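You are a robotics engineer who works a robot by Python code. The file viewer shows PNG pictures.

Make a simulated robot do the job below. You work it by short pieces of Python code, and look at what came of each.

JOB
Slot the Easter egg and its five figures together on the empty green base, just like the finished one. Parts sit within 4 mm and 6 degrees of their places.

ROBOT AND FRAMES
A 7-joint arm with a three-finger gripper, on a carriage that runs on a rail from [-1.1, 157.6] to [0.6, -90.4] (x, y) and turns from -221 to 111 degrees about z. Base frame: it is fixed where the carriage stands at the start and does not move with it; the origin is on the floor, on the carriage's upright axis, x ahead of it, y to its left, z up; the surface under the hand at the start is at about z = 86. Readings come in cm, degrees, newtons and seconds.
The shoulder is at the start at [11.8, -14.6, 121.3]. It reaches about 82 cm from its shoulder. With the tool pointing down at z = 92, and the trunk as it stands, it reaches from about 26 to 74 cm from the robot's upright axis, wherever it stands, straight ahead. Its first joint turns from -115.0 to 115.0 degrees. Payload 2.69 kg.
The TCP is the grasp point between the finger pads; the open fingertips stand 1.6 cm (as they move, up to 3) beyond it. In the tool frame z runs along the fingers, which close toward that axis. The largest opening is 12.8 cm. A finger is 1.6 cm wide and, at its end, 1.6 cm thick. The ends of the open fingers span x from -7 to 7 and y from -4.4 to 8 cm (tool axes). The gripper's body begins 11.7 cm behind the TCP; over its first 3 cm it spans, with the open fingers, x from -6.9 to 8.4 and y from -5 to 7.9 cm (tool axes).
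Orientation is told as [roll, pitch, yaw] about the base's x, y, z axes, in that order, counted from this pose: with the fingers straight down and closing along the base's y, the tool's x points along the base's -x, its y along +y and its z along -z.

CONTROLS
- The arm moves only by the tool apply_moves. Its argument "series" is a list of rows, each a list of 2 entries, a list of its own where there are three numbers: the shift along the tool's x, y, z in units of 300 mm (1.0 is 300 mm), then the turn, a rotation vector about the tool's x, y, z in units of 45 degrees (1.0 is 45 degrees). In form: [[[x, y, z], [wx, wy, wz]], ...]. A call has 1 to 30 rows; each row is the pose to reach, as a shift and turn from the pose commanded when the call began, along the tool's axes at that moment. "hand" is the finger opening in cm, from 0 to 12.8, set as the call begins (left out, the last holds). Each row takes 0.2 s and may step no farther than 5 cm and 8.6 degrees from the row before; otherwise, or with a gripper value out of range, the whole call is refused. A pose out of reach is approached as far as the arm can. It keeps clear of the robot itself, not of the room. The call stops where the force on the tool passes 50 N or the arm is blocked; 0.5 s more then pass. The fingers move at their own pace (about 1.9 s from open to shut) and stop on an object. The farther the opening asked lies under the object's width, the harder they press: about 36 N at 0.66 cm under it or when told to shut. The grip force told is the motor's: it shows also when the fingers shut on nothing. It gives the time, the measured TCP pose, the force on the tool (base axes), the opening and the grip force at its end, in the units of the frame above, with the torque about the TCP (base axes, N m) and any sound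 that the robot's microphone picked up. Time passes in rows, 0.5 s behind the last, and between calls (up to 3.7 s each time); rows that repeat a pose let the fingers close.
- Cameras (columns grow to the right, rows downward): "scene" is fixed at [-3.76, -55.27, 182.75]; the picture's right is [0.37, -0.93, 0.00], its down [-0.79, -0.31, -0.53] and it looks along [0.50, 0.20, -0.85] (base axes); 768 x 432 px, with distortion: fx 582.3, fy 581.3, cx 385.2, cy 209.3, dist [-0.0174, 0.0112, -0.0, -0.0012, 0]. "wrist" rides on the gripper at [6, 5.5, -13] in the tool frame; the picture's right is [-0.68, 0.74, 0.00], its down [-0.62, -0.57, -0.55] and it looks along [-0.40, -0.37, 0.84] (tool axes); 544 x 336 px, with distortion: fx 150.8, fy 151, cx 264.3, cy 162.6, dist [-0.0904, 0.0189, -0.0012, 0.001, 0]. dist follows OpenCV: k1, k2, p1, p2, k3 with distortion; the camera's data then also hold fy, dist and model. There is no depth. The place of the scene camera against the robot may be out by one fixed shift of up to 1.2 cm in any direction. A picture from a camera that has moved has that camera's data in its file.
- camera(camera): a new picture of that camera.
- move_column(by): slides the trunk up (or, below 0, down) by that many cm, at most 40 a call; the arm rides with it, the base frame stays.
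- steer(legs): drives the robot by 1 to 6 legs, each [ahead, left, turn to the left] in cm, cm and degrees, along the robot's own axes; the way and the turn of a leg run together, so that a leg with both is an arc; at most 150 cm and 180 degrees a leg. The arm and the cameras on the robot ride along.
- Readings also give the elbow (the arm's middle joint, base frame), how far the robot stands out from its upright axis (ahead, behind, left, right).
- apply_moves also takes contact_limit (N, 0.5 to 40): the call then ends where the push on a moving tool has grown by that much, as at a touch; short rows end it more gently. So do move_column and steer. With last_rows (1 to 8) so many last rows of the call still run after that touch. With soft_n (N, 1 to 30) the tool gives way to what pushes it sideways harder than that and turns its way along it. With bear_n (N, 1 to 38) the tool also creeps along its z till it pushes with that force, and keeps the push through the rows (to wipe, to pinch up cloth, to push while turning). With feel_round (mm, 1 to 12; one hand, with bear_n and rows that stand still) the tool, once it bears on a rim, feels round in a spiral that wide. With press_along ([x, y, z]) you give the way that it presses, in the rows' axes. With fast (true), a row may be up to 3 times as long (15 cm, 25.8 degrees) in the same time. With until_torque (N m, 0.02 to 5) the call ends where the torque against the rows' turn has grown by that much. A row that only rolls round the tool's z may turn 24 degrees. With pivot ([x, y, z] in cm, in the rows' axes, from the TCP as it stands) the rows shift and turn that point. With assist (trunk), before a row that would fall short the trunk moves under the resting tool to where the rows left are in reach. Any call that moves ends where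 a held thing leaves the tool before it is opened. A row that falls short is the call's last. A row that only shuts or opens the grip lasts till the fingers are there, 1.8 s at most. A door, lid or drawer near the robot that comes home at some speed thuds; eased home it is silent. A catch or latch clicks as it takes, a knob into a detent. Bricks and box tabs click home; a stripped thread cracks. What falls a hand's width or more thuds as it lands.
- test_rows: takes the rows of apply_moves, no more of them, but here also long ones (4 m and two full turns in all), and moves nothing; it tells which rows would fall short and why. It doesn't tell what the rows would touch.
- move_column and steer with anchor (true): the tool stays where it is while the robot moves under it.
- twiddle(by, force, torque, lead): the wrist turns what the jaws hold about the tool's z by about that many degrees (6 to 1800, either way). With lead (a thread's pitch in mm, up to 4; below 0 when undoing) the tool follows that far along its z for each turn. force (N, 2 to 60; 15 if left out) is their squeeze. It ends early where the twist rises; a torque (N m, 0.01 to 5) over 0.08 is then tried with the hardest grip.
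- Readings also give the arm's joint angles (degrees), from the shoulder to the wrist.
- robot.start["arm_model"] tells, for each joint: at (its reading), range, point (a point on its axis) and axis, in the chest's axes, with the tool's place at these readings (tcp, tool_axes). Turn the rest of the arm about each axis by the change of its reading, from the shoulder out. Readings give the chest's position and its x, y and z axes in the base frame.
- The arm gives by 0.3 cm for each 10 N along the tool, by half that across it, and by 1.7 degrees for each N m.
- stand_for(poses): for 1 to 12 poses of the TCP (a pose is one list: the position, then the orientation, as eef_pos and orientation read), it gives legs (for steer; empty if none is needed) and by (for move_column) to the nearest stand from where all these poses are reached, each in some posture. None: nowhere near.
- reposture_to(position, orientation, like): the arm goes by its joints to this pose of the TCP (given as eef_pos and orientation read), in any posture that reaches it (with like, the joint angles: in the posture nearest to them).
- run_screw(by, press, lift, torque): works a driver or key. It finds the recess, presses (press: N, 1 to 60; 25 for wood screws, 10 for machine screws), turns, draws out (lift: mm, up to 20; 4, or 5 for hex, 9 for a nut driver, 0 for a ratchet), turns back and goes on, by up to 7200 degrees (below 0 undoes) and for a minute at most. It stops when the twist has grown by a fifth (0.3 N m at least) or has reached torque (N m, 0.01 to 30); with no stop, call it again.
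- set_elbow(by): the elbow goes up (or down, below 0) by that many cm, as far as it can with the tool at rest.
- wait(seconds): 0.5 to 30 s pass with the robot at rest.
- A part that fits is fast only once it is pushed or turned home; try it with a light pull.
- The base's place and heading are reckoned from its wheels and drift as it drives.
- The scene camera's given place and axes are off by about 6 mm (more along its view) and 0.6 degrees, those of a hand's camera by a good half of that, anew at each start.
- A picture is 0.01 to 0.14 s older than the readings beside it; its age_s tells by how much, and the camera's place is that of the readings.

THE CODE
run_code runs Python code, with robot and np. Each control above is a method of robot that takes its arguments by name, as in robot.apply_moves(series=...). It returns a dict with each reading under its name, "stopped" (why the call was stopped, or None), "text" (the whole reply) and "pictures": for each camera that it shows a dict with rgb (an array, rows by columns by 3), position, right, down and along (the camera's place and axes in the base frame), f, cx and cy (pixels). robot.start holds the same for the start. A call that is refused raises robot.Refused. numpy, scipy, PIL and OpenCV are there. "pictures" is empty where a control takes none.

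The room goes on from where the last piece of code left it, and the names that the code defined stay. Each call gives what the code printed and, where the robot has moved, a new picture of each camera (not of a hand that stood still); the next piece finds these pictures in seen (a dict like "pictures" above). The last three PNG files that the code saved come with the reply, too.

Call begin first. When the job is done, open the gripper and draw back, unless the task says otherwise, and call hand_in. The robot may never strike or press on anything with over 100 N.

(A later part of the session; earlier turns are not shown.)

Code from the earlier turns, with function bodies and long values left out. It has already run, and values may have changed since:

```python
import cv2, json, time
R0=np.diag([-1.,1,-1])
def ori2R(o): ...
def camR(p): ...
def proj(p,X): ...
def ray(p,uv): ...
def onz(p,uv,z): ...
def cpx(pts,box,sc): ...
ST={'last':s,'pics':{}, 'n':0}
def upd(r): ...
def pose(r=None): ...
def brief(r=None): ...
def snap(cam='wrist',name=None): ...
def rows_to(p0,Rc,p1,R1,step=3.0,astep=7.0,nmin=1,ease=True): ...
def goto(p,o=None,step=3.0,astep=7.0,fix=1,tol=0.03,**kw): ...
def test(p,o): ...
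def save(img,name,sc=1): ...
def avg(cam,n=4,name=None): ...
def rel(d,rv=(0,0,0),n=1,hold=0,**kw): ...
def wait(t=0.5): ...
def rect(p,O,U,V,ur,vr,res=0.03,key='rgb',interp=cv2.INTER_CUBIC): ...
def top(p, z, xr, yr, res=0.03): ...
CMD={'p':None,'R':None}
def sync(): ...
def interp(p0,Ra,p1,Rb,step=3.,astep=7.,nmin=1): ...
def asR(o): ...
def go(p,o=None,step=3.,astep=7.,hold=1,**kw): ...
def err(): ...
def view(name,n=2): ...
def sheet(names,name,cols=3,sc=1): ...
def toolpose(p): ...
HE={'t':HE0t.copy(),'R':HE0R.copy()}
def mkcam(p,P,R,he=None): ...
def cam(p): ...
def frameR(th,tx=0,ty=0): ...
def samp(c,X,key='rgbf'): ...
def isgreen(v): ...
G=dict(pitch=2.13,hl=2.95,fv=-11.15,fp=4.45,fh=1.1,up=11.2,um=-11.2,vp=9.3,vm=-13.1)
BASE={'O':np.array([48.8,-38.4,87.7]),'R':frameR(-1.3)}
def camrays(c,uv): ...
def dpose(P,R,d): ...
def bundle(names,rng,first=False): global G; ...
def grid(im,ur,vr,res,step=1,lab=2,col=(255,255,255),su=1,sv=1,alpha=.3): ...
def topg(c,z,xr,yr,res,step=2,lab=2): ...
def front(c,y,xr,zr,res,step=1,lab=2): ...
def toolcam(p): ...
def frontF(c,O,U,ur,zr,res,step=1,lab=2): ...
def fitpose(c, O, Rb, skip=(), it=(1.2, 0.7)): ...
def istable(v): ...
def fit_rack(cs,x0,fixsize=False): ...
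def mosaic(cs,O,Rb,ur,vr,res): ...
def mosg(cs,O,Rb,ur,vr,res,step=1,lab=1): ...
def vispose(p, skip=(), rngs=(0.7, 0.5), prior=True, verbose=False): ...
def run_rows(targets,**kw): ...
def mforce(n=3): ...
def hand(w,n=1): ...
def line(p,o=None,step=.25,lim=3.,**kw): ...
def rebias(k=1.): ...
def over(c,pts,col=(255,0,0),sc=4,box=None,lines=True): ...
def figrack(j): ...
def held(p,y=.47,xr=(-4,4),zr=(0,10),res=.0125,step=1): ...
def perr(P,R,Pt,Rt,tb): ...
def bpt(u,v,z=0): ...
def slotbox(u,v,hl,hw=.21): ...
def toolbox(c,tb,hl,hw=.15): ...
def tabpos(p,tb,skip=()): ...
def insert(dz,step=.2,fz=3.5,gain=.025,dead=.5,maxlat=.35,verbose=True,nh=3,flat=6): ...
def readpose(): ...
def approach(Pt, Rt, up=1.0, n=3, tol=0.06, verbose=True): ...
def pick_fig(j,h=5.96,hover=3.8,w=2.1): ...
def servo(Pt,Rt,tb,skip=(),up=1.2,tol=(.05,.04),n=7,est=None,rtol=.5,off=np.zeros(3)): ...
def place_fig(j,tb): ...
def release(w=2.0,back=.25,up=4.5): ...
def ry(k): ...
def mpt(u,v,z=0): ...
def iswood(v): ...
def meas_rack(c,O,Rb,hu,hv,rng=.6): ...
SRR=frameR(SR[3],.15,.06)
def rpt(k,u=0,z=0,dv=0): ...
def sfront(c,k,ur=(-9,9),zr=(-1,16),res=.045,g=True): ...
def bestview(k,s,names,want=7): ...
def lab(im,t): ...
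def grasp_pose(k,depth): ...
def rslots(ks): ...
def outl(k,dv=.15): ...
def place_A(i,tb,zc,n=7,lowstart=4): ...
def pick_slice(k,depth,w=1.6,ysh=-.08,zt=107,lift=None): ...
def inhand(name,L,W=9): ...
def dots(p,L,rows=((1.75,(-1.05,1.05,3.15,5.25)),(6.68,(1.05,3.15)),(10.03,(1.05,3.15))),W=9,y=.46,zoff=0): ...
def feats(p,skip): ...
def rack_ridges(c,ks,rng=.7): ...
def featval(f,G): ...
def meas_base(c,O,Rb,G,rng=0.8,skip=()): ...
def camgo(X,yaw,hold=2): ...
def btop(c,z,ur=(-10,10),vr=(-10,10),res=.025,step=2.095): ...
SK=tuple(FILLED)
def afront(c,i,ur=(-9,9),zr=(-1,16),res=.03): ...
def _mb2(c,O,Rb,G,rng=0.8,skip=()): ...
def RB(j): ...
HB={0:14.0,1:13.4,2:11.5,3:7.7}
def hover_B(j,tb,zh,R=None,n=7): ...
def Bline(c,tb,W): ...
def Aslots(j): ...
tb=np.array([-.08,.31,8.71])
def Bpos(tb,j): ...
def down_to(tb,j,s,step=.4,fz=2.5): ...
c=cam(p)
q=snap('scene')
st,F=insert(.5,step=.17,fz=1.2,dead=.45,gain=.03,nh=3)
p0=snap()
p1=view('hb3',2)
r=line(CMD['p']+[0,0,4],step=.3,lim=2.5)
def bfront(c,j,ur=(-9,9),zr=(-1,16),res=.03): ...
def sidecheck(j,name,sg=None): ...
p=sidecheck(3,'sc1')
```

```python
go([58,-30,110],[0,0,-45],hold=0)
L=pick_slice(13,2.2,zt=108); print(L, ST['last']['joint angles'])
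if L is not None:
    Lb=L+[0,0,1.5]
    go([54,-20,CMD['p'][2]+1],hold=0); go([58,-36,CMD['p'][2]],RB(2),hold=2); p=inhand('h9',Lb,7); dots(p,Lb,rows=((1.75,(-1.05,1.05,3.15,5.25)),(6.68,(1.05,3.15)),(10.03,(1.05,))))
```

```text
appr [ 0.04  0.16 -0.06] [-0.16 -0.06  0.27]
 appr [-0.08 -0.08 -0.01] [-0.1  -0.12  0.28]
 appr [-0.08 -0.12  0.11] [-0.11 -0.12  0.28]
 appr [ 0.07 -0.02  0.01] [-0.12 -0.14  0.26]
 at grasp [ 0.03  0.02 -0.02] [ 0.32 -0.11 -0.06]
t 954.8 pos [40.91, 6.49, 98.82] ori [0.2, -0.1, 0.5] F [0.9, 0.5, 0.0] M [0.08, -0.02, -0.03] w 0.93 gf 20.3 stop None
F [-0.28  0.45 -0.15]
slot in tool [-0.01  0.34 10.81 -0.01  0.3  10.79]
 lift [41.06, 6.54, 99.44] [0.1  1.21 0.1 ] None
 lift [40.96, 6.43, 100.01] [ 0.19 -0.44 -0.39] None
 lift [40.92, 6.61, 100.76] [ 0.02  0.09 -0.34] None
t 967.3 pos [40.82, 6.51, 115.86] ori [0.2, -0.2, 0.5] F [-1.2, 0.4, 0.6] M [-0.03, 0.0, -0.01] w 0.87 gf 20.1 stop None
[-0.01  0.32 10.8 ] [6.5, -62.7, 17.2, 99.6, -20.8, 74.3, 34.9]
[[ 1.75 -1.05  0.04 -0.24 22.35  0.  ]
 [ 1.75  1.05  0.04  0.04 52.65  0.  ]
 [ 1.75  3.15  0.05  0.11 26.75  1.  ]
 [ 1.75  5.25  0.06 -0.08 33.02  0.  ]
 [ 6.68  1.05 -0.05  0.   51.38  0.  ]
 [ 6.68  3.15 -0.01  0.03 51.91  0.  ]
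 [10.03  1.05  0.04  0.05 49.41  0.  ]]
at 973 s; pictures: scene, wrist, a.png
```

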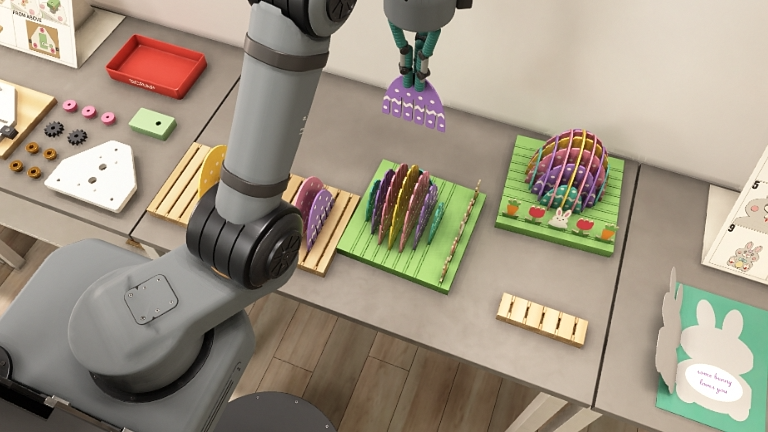

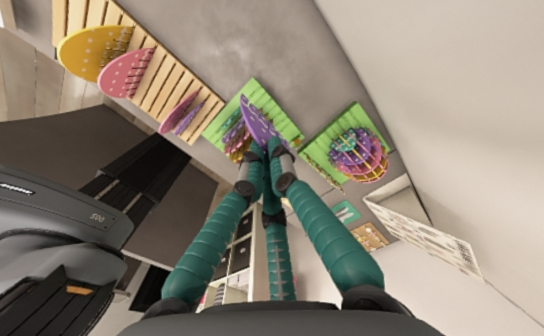

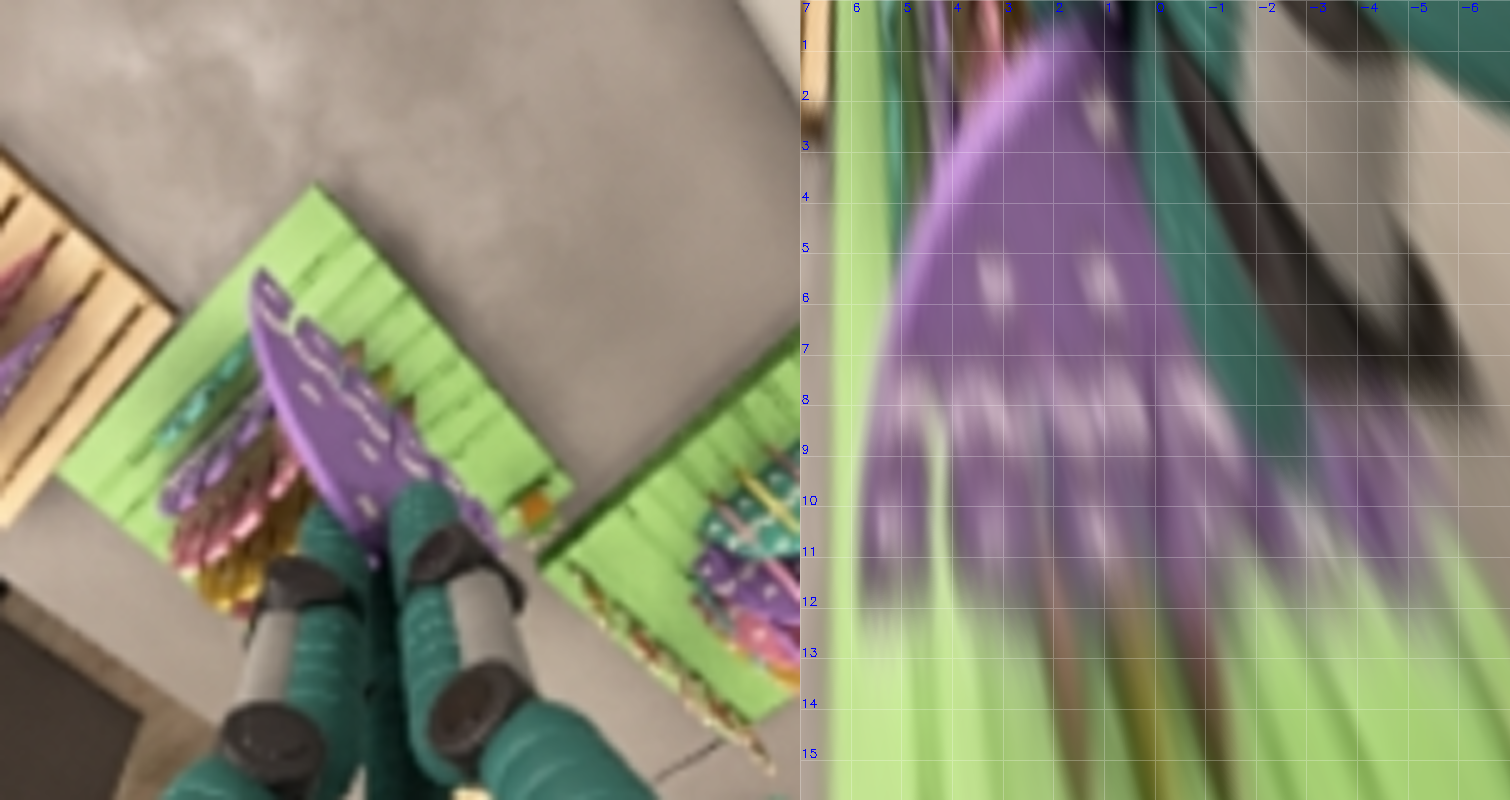

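```python
def thread_B(j,tb,s_rel,R=None):
    H=HB[abs(j)]
    hover_B(j,tb,H+1.1,R=R,n=5)
    z=Bpos(tb,j)[2]; st,F=insert(z-(H/2+1.6),step=.7,fz=2.,dead=.6,gain=.03,nh=2,verbose=False)
    if st!='end': print('stopped early',st,F,Bpos(tb,j)); return st
    for it in range(2):
        L=Bpos(tb,j); print(' before mesh',L,F)
        d=-BASE['R']@np.r_[L[:2]*(np.abs(L[:2])>.035)*.8,0]; go(CMD['p']+d+[0,0,-.45],step=.25,hold=2)
    st,L=down_to(tb,j,s_rel,step=.3,fz=2.); return st
tb=np.array([.02,.31,12.3])
st=thread_B(2,tb,1.9)
p=view('hb4',2); c=cam(p); q=snap('scene')
save(np.hstack([over(c,[],sc=7,box=(190,70,310,196))[:880],cv2.resize(q['rgb'][110:260,350:486],None,fx=5.867,fy=5.867,interpolation=cv2.INTER_CUBIC)[:880]]),'a.png')
```

```text
servo 0 tool-axes err [ 0.13 -0.09  0.  ] [0.12 0.07 0.04]
 servo 1 tool-axes err [ 0.01  0.09 -0.01] [0.11 0.08 0.08]
 servo 2 tool-axes err [-0.02 -0.06 -0.08] [0.13 0.01 0.11]
 servo 3 tool-axes err [-0.05 -0.04  0.09] [0.13 0.08 0.08]
 servo 4 tool-axes err [-0.01 -0.07  0.06] [0.14 0.08 0.09]
Counter({'val': 15, 'up': 11, 'um': 8, 'vp': 8, 'vm': 1})
 before mesh [-0.02 -0.02  7.37] [ 0.15  0.48 -0.78]
 before mesh [-0.03  0.02  6.89] [ 0.15  0.48 -0.78]
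  cmd [ 0.   0.  -0.3] z 106.6 F [-0.07  0.05 -0.09] M [0.0, -0.02, 0.0]
  cmd [ 0.   0.  -0.6] z 106.18 F [ 0.05  0.35 -0.44] M [-0.01, -0.05, -0.01]
  cmd [ 0.   0.  -0.9] z 105.95 F [ 0.33 -0.2  -0.17] M [0.0, -0.02, 0.02]
  cmd [ 0.   0.  -1.2] z 105.56 F [ 0.21 -0.17 -0.34] M [-0.01, 0.01, 0.04]
  cmd [ 0.   0.  -1.5] z 105.36 F [-0.21  0.58 -0.17] M [0.01, -0.02, -0.02]
  cmd [ 0.    0.02 -1.8 ] z 105.13 F [ 0.01 -0.03 -0.56] M [-0.03, -0.01, 0.0]
  cmd [ 0.    0.02 -2.1 ] z 104.73 F [ 0.53 -0.15 -0.54] M [0.02, 0.0, 0.03]
  cmd [ 0.02  0.02 -2.4 ] z 104.49 F [-0.01  0.22 -0.27] M [0.01, -0.01, 0.02]
  cmd [ 0.02  0.02 -2.7 ] z 104.26 F [-0.26 -0.14 -0.64] M [-0.01, 0.0, 0.01]
  cmd [ 0.02  0.02 -3.  ] z 103.87 F [-0.29 -0.03 -0.34] M [-0.02, -0.04, -0.02]
  cmd [ 0.02  0.02 -3.3 ] z 103.67 F [0.17 0.37 0.15] M [0.0, 0.0, 0.0]
  cmd [ 0.02  0.02 -3.6 ] z 103.24 F [ 0.32  0.09 -0.13] M [-0.04, 0.02, 0.03]
  cmd [ 0.02  0.02 -3.9 ] z 102.96 F [-0.18  0.12 -0.55] M [0.01, 0.0, -0.03]
  cmd [ 0.02  0.02 -4.2 ] z 102.67 F [ 0.15 -0.11 -0.33] M [0.02, -0.01, 0.01]
  cmd [ 0.02  0.02 -4.5 ] z 102.45 F [-0.14 -0.15 -0.09] M [0.0, -0.02, 0.02]
  cmd [ 0.02  0.02 -4.61] z 102.22 F [-0.13 -0.42 -0.54] M [-0.02, 0.02, -0.02]
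end at [0.05 0.14 1.91]
at 1004 s; pictures: scene, wrist, a.png
```

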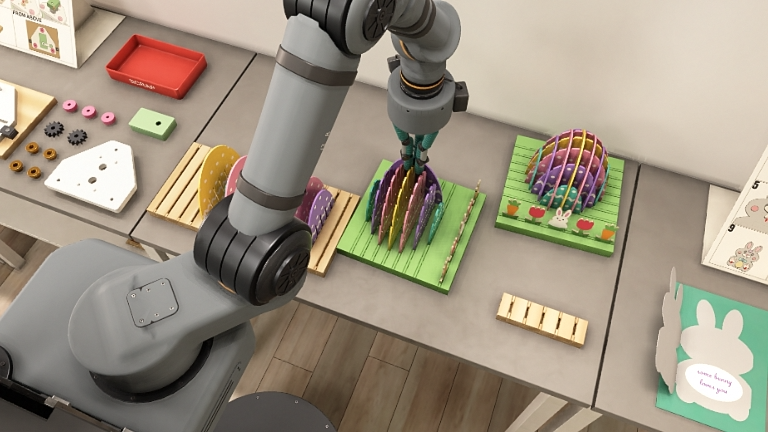

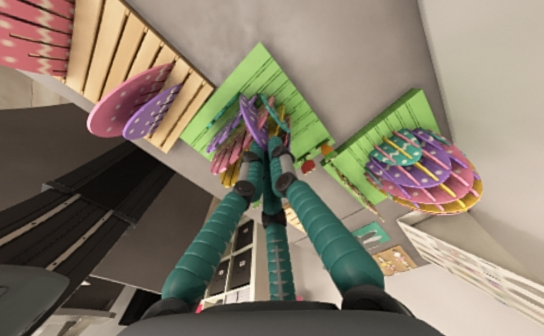

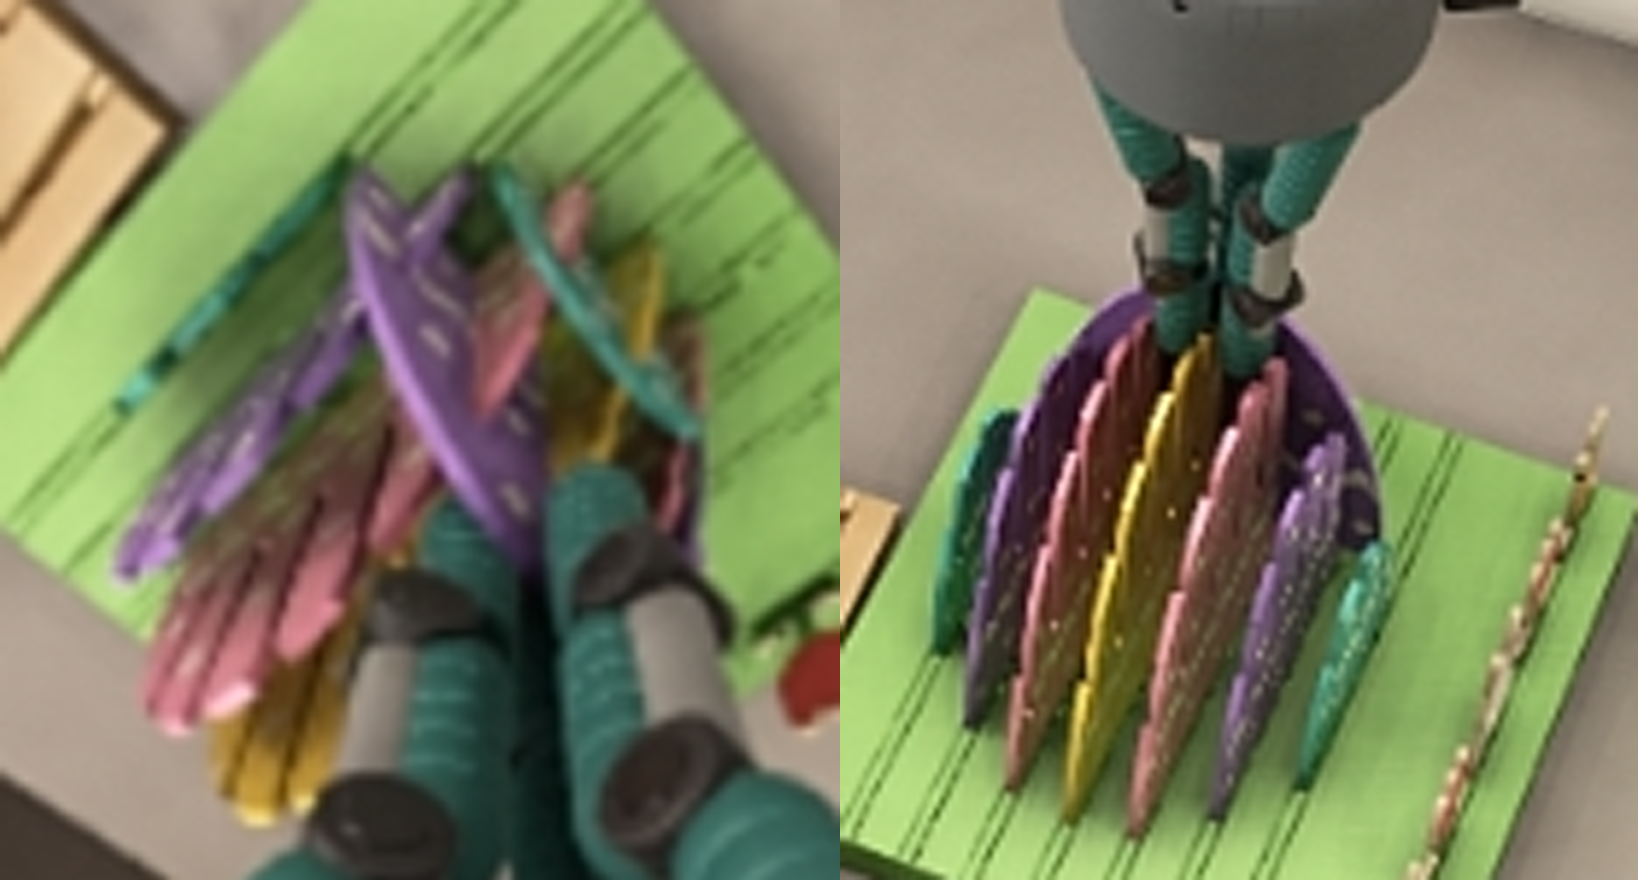

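```python
def drop_B(j,name,w=1.22):
    hand(w,4); print(mforce()); brief()
    r=line(CMD['p']+[0,0,3.5],step=.3,lim=2.5); print(r['stopped'])
    p=sidecheck(j,name); H=HB[abs(j)]+3
    im=bfront(cam(p),j,(-8,8),(-1,15),.02)
    save(np.hstack([over(cam(p),[],sc=5,box=(170,60,330,220)),im[:800]]),'a.png')
go(CMD['p']+[0,-.06,0],hold=2)
drop_B(2,'sc2')
```

```text
[ 0.02  0.2  -0.07]
t 1006.8 pos [52.69, -38.67, 102.3] ori [-0.2, 0.3, -91.6] F [-1.4, 0.4, -0.2] M [0.0, -0.02, -0.02] w 1.22 gf 0.0 stop None
None
n 26 sd 0.23 d [-0.04  0.03  0.04  0.01  0.01  0.16]
at 1012 s; pictures: scene, wrist, a.png
```

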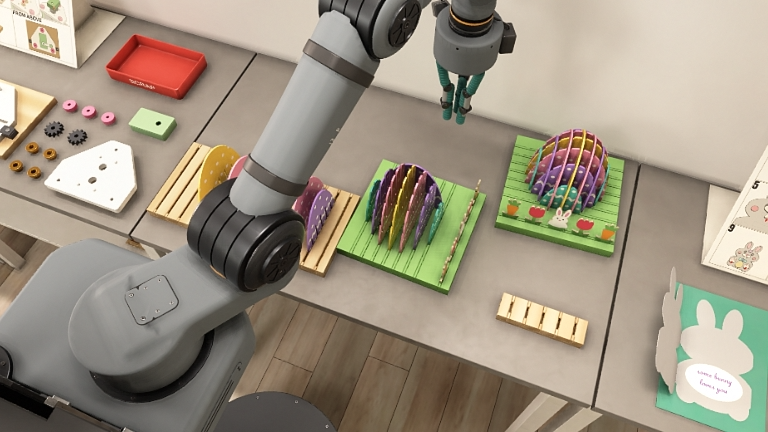

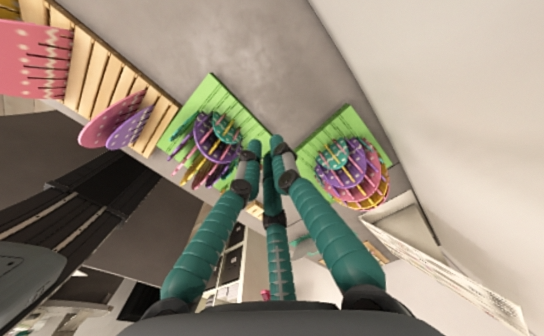

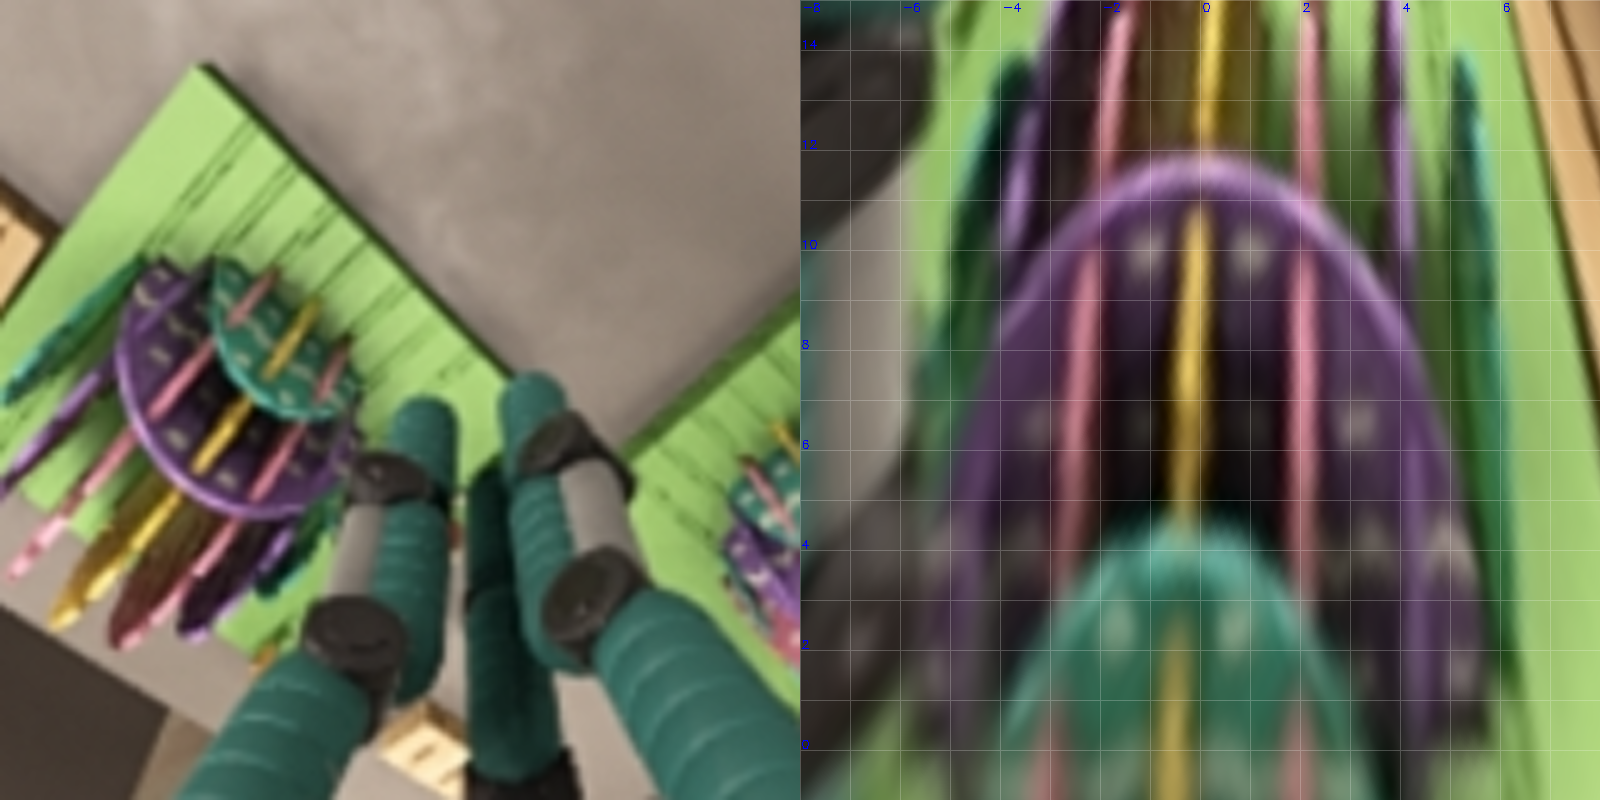

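```python
go([58,-30,110],[0,0,-45],hold=0)
L=pick_slice(7,2.1,zt=108); print(L, ST['last']['joint angles'])
if L is not None:
    Lb=L+[0,0,1.5]
    go([52,-20,CMD['p'][2]+1],hold=0); go([56,-36,CMD['p'][2]],RB(1),hold=2); p=inhand('h10',Lb,8); dots(p,Lb)
```

```text
appr [-0.1   0.15  0.05] [0.05 0.05 0.11]
 appr [-0.05 -0.09  0.06] [0.04 0.03 0.07]
 appr [ 0.05 -0.05 -0.01] [0.05 0.03 0.07]
 at grasp [ 0.02 -0.08 -0.14] [-0.04  0.16 -0.02]
t 1028.1 pos [41.14, -9.14, 100.39] ori [0.1, 0.1, 0.4] F [1.0, 0.3, -1.2] M [-0.02, -0.01, -0.02] w 0.89 gf 24.3 stop None
F [0.01 0.23 0.27]
slot in tool [ 0.05  0.27 12.46  0.05  0.3  12.44]
 lift [41.05, -9.14, 101.15] [-0.39 -0.02 -0.45] None
 lift [41.16, -8.99, 101.88] [-0.27 -0.18 -0.43] None
 lift [41.2, -9.1, 102.63] [-0.28 -0.26 -0.35] None
t 1040.9 pos [41.05, -9.08, 117.38] ori [0.1, 0.1, 0.4] F [0.7, 0.6, 0.5] M [0.01, 0.01, -0.02] w 0.89 gf 24.2 stop None
[ 0.05  0.28 12.45] [22.6, -62.4, 1.8, 116.3, -20.0, 72.7, 19.0]
[[ 1.75 -1.05  0.22  0.05 23.58  0.  ]
 [ 1.75  1.05  0.04 -0.28 27.81  1.  ]
 [ 1.75  3.15  0.14 -0.02 24.32  0.  ]
 [ 1.75  5.25  0.6   0.41 11.85  1.  ]
 [ 6.68  1.05  0.06 -0.04 32.27  0.  ]
 [ 6.68  3.15  0.04  0.06 29.81  0.  ]
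 [10.03  1.05  0.02 -0.04 44.47  0.  ]
 [10.03  3.15  0.02 -0.04 42.82  0.  ]]
at 1046 s; pictures: scene, wrist, a.png
```

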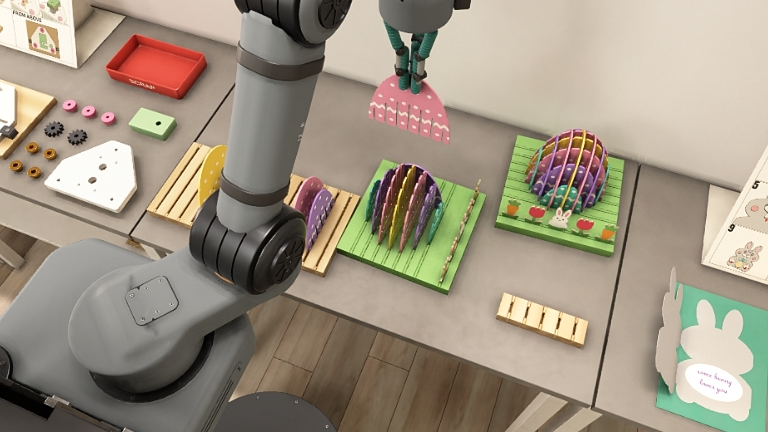

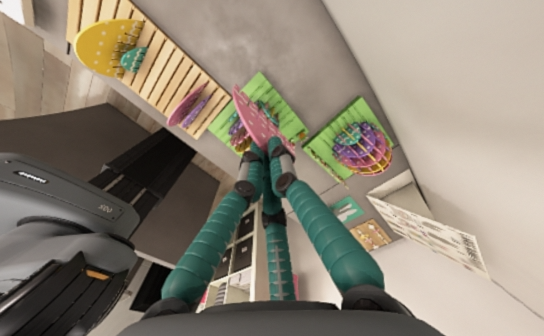

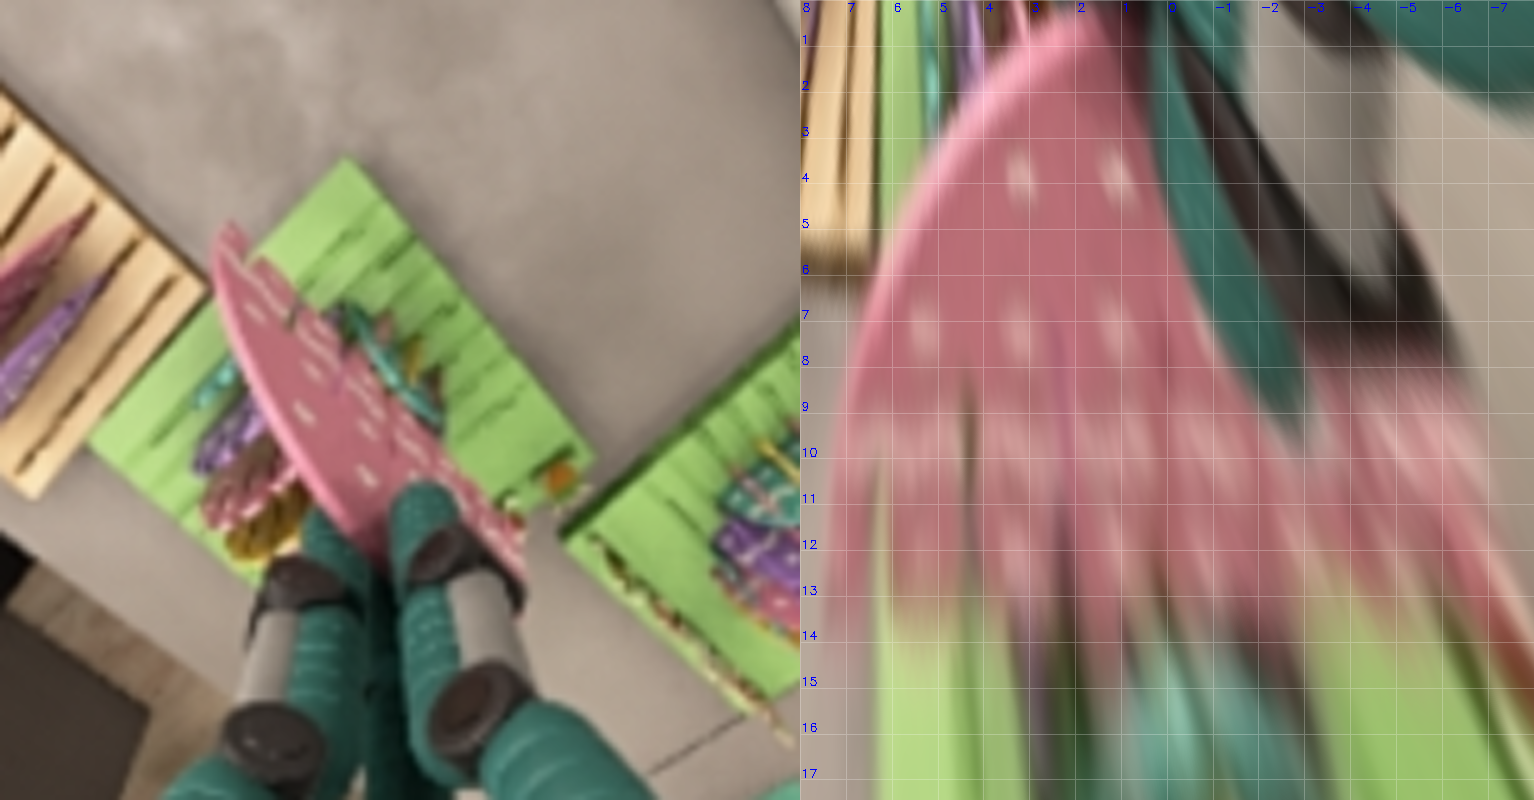

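```python
tb=np.array([.05,.31,13.95])
st=thread_B(1,tb,2.2)
def look2(name):
    p=view(name,2); c=cam(p); q=snap('scene')
    save(np.hstack([over(c,[],sc=7,box=(190,70,310,196))[:880],cv2.resize(q['rgb'][110:260,340:476],None,fx=5.867,fy=5.867,interpolation=cv2.INTER_CUBIC)[:880]]),'a.png')
look2('hb5')
```

```text
servo 0 tool-axes err [ 0.1  -0.15  0.05] [0.03 0.11 0.11]
 servo 1 tool-axes err [ 0.07 -0.04 -0.05] [0.05 0.16 0.09]
 servo 2 tool-axes err [-0.04  0.04 -0.04] [0.04 0.17 0.12]
Counter({'val': 15, 'up': 11, 'um': 8, 'vp': 8, 'vm': 3})
 before mesh [0.05 0.07 8.29] [-0.01  0.39 -0.32]
 before mesh [0.06 0.03 7.85] [-0.01  0.39 -0.32]
  cmd [ 0.   0.  -0.3] z 109.0 F [-0.1   0.09 -0.23] M [0.03, -0.07, -0.01]
  cmd [ 0.   0.  -0.6] z 108.62 F [-0.26  0.05 -0.67] M [0.02, -0.03, 0.02]
  cmd [ 0.   0.  -0.9] z 108.46 F [-0.05  0.03 -0.2 ] M [-0.03, 0.04, 0.01]
  cmd [ 0.   0.  -1.2] z 108.13 F [ 0.03  0.81 -0.57] M [0.01, -0.01, -0.01]
  cmd [ 0.    0.02 -1.5 ] z 107.8 F [-0.47 -0.14 -0.39] M [-0.03, 0.0, 0.0]
  cmd [-0.01  0.02 -1.8 ] z 107.54 F [ 0.3  -0.18 -0.54] M [-0.01, -0.02, 0.03]
  cmd [-0.01  0.02 -2.1 ] z 107.19 F [0.51 0.04 0.01] M [0.04, -0.02, -0.01]
  cmd [ 0.    0.02 -2.4 ] z 106.94 F [ 0.35 -0.01 -0.25] M [-0.01, -0.02, 0.0]
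  cmd [ 0.    0.02 -2.7 ] z 106.72 F [0.3  0.21 0.05] M [-0.03, -0.01, 0.0]
  cmd [ 0.    0.02 -3.  ] z 106.25 F [ 0.11  0.34 -0.15] M [-0.01, 0.0, -0.01]
  cmd [ 0.    0.02 -3.3 ] z 106.08 F [ 0.01  0.05 -0.46] M [0.02, -0.04, -0.03]
  cmd [ 0.    0.02 -3.6 ] z 105.7 F [-0.12  0.13 -0.12] M [0.04, -0.02, -0.02]
  cmd [ 0.    0.02 -3.9 ] z 105.49 F [ 0.31  0.18 -0.36] M [0.0, 0.02, -0.02]
  cmd [ 0.    0.02 -4.2 ] z 105.16 F [-0.12 -0.15 -0.39] M [-0.02, -0.01, 0.0]
  cmd [ 0.    0.02 -4.5 ] z 104.85 F [ 0.    0.16 -0.15] M [0.01, -0.02, 0.0]
  cmd [ 0.    0.02 -4.8 ] z 104.61 F [ 0.28 -0.19 -0.05] M [-0.03, 0.0, -0.03]
  cmd [ 0.    0.02 -5.1 ] z 104.34 F [-0.07 -0.11 -0.57] M [-0.02, -0.01, 0.02]
  cmd [ 0.    0.02 -5.11] z 104.35 F [-0.24 -0.2  -0.27] M [0.01, 0.0, -0.02]
end at [-0.04 -0.01  2.25]
at 1075 s; pictures: scene, wrist, a.png
```

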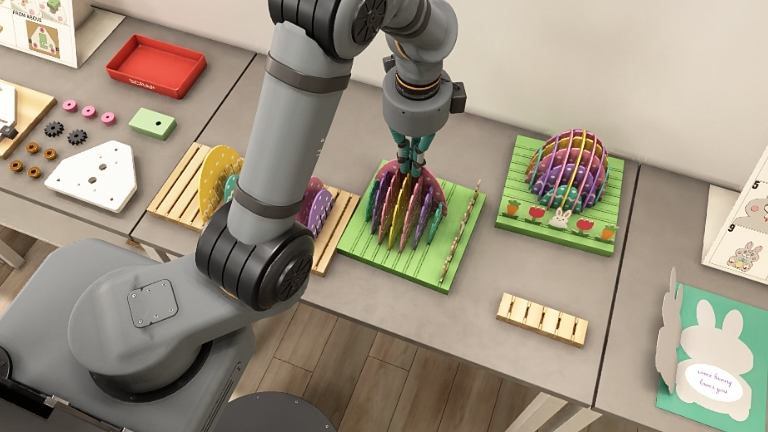

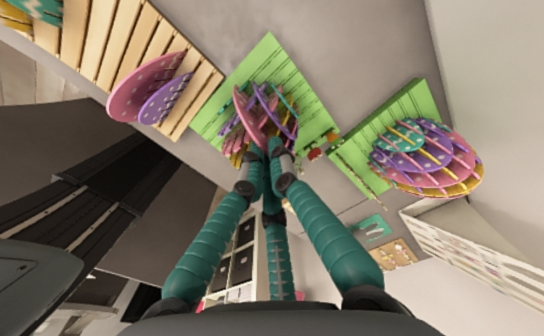

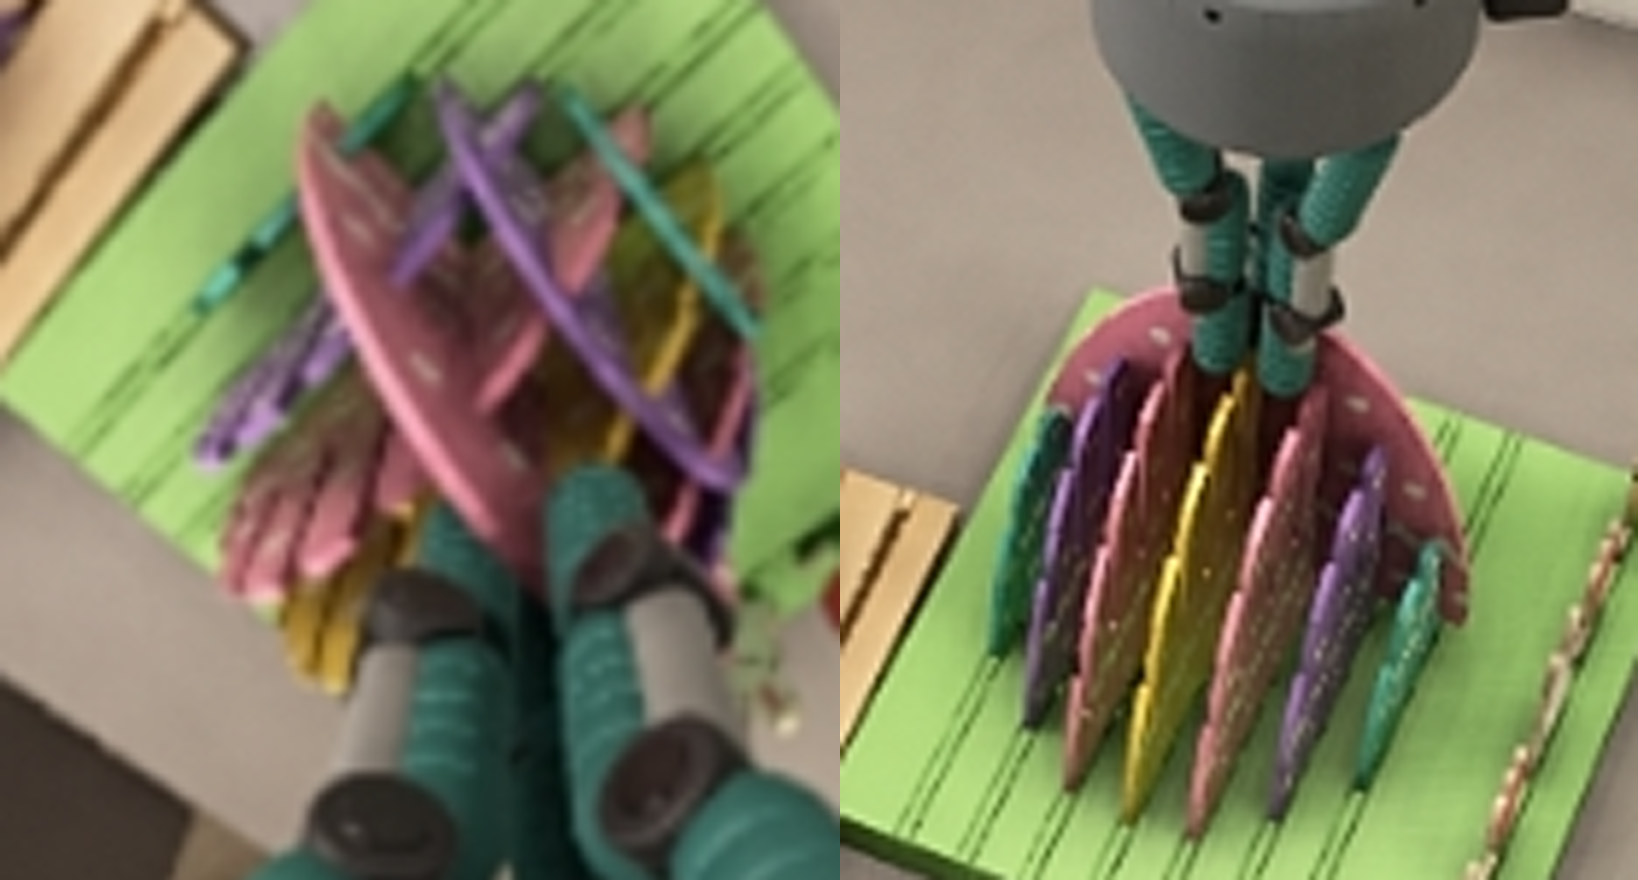

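```python
drop_B(1,'sc3',w=1.25)
```

```text
[ 0.07 -0.01  0.07]
t 1077.0 pos [50.44, -38.45, 104.34] ori [-0.2, 0.2, -91.5] F [-0.1, 0.7, -0.6] M [0.01, 0.01, 0.02] w 1.24 gf 0.2 stop None
None
n 26 sd 0.26 d [-0.    0.03  0.    0.   -0.    0.06]
at 1082 s; pictures: scene, wrist, a.png
```

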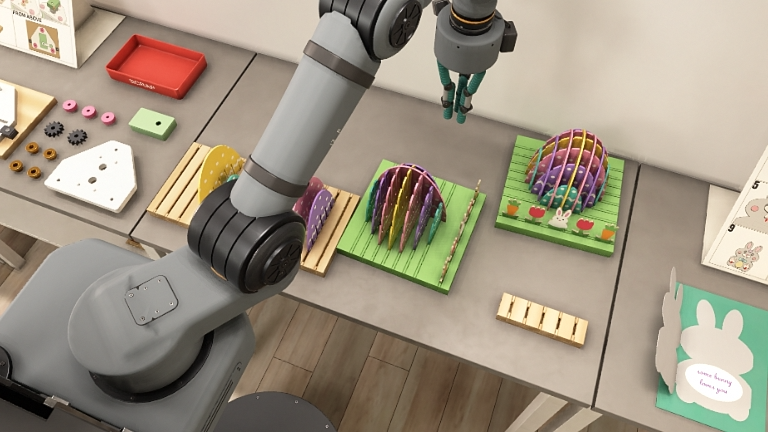

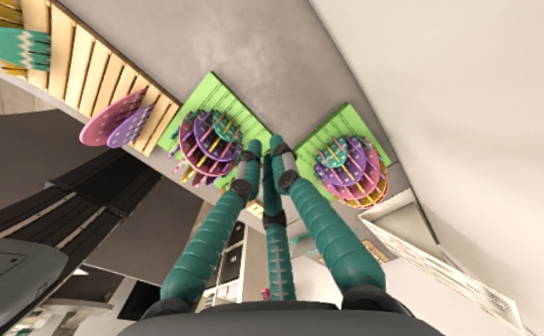

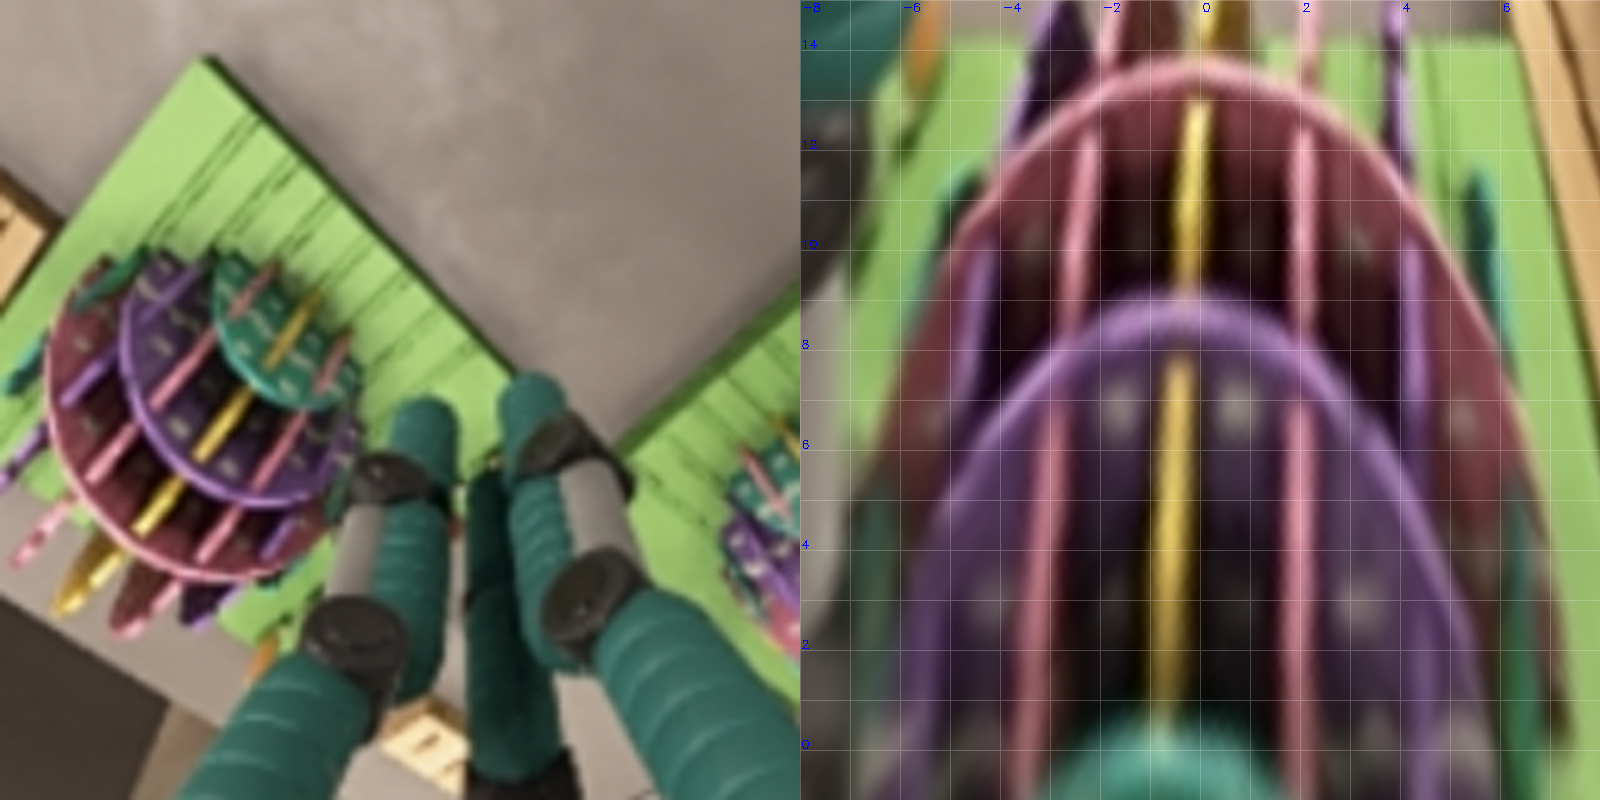

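```python
def pick_slice(k,depth,w=1.6,ysh=-.08,zt=107,lift=None,hov=None):
    Rg=SRR@R0; pg=grasp_pose(k,depth); sh=np.array([0,ysh,0]); hov=hov or depth+.6
    go([CMD['p'][0],CMD['p'][1],max(CMD['p'][2],zt)],hold=0); hand(w)
    go([pg[0],pg[1]+ysh,max(zt,pg[2]+hov+1)],Rg,hold=0)
    cp=approach(pg+sh+[0,0,hov],Rg,n=4,tol=.08)
    r=line(pg+cp+sh,step=.3,lim=2.5)
    if r['stopped']: brief(); return None
    P,R=readpose(); e=P-pg-sh; print(' at grasp',e,mforce())
    hand(1.2,2); q=CMD['p']-sh-np.array([.6*e[0],.5*e[1],0]); go(q,hold=2)
    Ps=[readpose()]; hand(.4,4); F=mforce(4); p=view(f'pk{k}'); Ps.append(toolpose(p)); brief(); print('F',F)
    L=np.array([R.T@(rpt(k)-P) for P,R in Ps]); print('slot in tool',L.ravel())
    for dz in (.6,.6,.8):
        r=line(CMD['p']+[0,0,dz],step=.15,lim=4); F=mforce(3); print(' lift',r['eef_pos'],F,r['stopped'])
        if r['stopped']: return None
    L=L.mean(0); zc=lift or 103.5+L[2]+1.5
    line([CMD['p'][0],CMD['p'][1],zc],step=.5,lim=4); brief()
    return L
go([58,-30,110],[0,0,-45],hold=0)
L=pick_slice(8,1.9,ysh=-.16,zt=108,hov=8.8); print(L, ST['last']['joint angles'])
if L is not None:
    Lb=L+[0,0,1.5]
    print(test([42.5,-38,CMD['p'][2]],RB(-3)))
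    go([43,-22,CMD['p'][2]+1],hold=0); go([42.5,-37,CMD['p'][2]],RB(-3),hold=2); print(ST['last']['joint angles']); p=inhand('h11',Lb,6); dots(p,Lb,rows=((1.75,(1.05,3.15)),))
```

```text
appr [-0.09  0.25 -0.  ] [-0.08 -0.16  0.2 ]
 appr [ 0.01 -0.08 -0.04] [-0.09 -0.19  0.1 ]
 appr [-0.03 -0.06 -0.02] [-0.09 -0.19  0.1 ]
 at grasp [0.04 0.07 0.01] [0.14 0.   0.63]
t 1102.5 pos [40.87, -6.61, 95.23] ori [0.2, -0.1, 0.5] F [1.5, 0.9, 0.8] M [0.0, -0.02, -0.02] w 0.92 gf 20.5 stop None
F [ 0.12  0.63 -0.08]
slot in tool [-0.07  0.41  7.28 -0.07  0.38  7.27]
 lift [40.99, -6.46, 95.85] [-0.11  0.04 -0.21] None
 lift [41.08, -6.46, 96.47] [-0.1   0.   -0.25] None
 lift [41.04, -6.62, 97.3] [ 0.01  0.09 -0.05] None
t 1114.7 pos [40.98, -6.5, 112.23] ori [0.1, 0.2, 0.4] F [-0.2, 0.2, -0.3] M [0.01, -0.02, 0.02] w 0.88 gf 20.2 stop None
[-0.07  0.39  7.27] [24.0, -68.3, 10.7, 120.5, -15.0, 57.1, 28.5]
every row is in reach
[62.1, -56.8, 10.0, 118.5, -16.3, 60.1, -109.7]
[[ 1.75  1.05 -0.04  0.07 43.81  0.  ]
 [ 1.75  3.15 -0.06  0.01 42.4   0.  ]]
at 1120 s; pictures: scene, wrist, a.png
```

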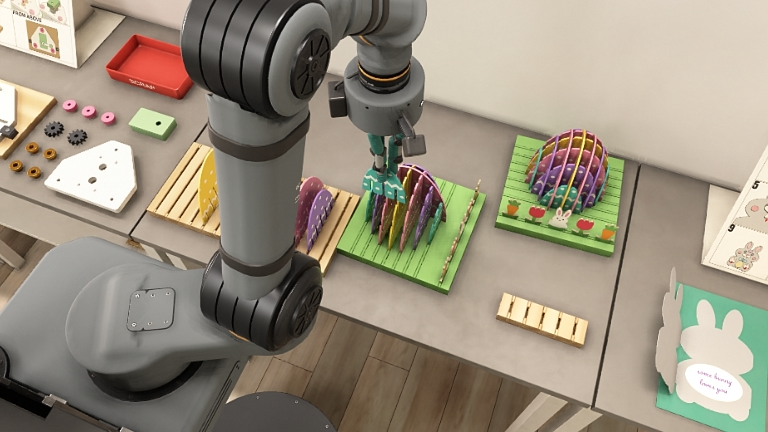

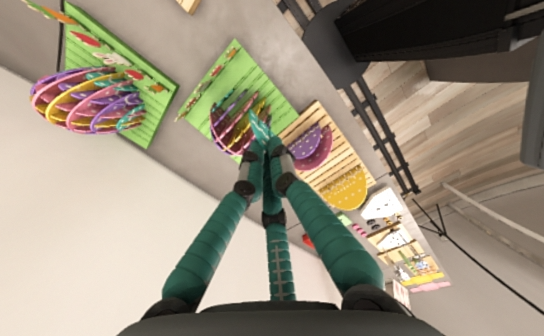

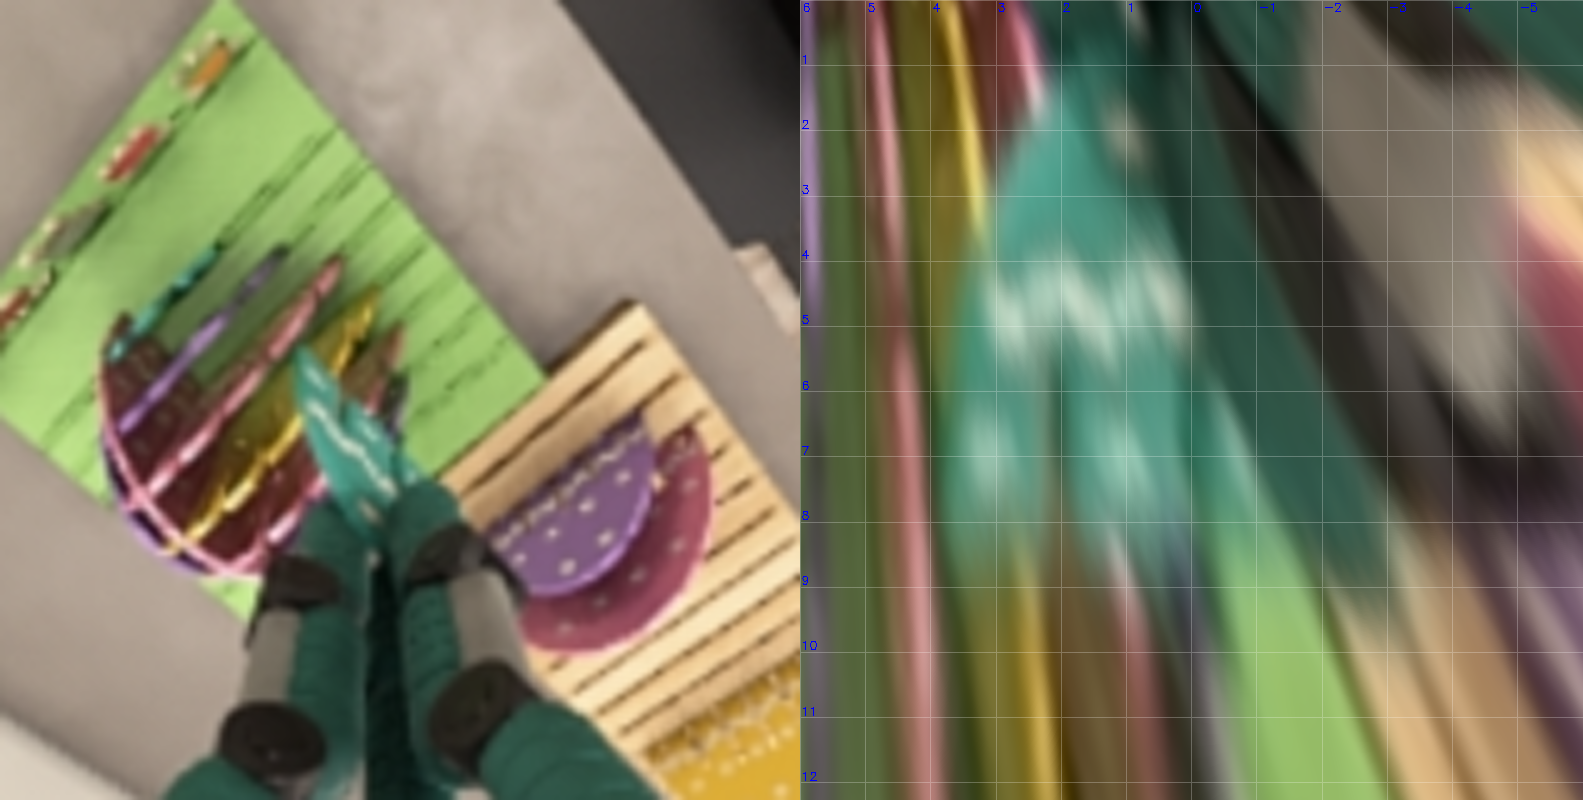

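```python
tb=np.array([-.04,.31,8.77])
def thread_B(j,tb,s_rel,R=None,zh=None):
    H=HB[abs(j)]
    hover_B(j,tb,zh or H+1.1,R=R,n=5)
    z=Bpos(tb,j)[2]; st,F=insert(z-(H/2+1.6),step=.7,fz=2.,dead=.6,gain=.03,nh=2,verbose=False)
    if st!='end': print('stopped early',st,F,Bpos(tb,j)); return st
    for it in range(2):
        L=Bpos(tb,j); print(' before mesh',L,F)
        d=-BASE['R']@np.r_[L[:2]*(np.abs(L[:2])>.035)*.8,0]; go(CMD['p']+d+[0,0,-.45],step=.25,hold=2)
    st,L=down_to(tb,j,s_rel,step=.3,fz=2.); return st
st=thread_B(-3,tb,2.2,zh=9.2); print(ST['last']['joint angles'])
look2('hb6')
```

```text
servo 0 tool-axes err [-0.28  0.    0.03] [-0.25 -0.09 -0.07]
 servo 1 tool-axes err [ 0.09 -0.02 -0.  ] [-0.2  -0.05 -0.04]
 servo 2 tool-axes err [0.05 0.1  0.01] [-0.13 -0.04 -0.08]
 servo 3 tool-axes err [ 0.03  0.14 -0.05] [-0.16 -0.05 -0.05]
 servo 4 tool-axes err [-0.02 -0.01  0.07] [-0.23 -0.03 -0.03]
Counter({'val': 20, 'vm': 15, 'up': 5})
 before mesh [-0.01 -0.01  5.51] [-0.41  0.53 -0.36]
 before mesh [ 0.01 -0.02  5.02] [-0.41  0.53 -0.36]
  cmd [ 0.   0.  -0.3] z 101.17 F [-0.07  0.03 -0.06] M [0.01, -0.01, 0.03]
  cmd [ 0.   0.  -0.6] z 100.76 F [-0.06  0.   -0.61] M [-0.02, 0.0, -0.01]
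  cmd [ 0.   0.  -0.9] z 100.53 F [ 0.08 -0.06 -0.27] M [0.0, 0.0, -0.02]
  cmd [ 0.   0.  -1.2] z 100.23 F [-0.15  0.03 -0.19] M [-0.01, 0.03, 0.04]
  cmd [ 0.   0.  -1.5] z 99.77 F [-0.72 -0.34  0.16] M [-0.06, 0.04, 0.02]
  cmd [-0.02  0.   -1.8 ] z 99.65 F [-0.23  0.26 -0.18] M [0.01, -0.03, 0.03]
  cmd [-0.02  0.   -2.1 ] z 99.3 F [-0.27  0.35 -0.29] M [0.01, -0.02, -0.02]
  cmd [-0.02  0.   -2.4 ] z 99.02 F [0.23 0.06 0.09] M [-0.01, 0.02, 0.0]
  cmd [-0.02  0.   -2.42] z 99.02 F [0.47 0.25 0.2 ] M [0.01, 0.04, 0.0]
end at [0.05 0.01 2.27]
[68.2, -61.8, 34.0, 124.0, -6.6, 25.5, -101.0]
at 1145 s; pictures: scene, wrist, a.png
```

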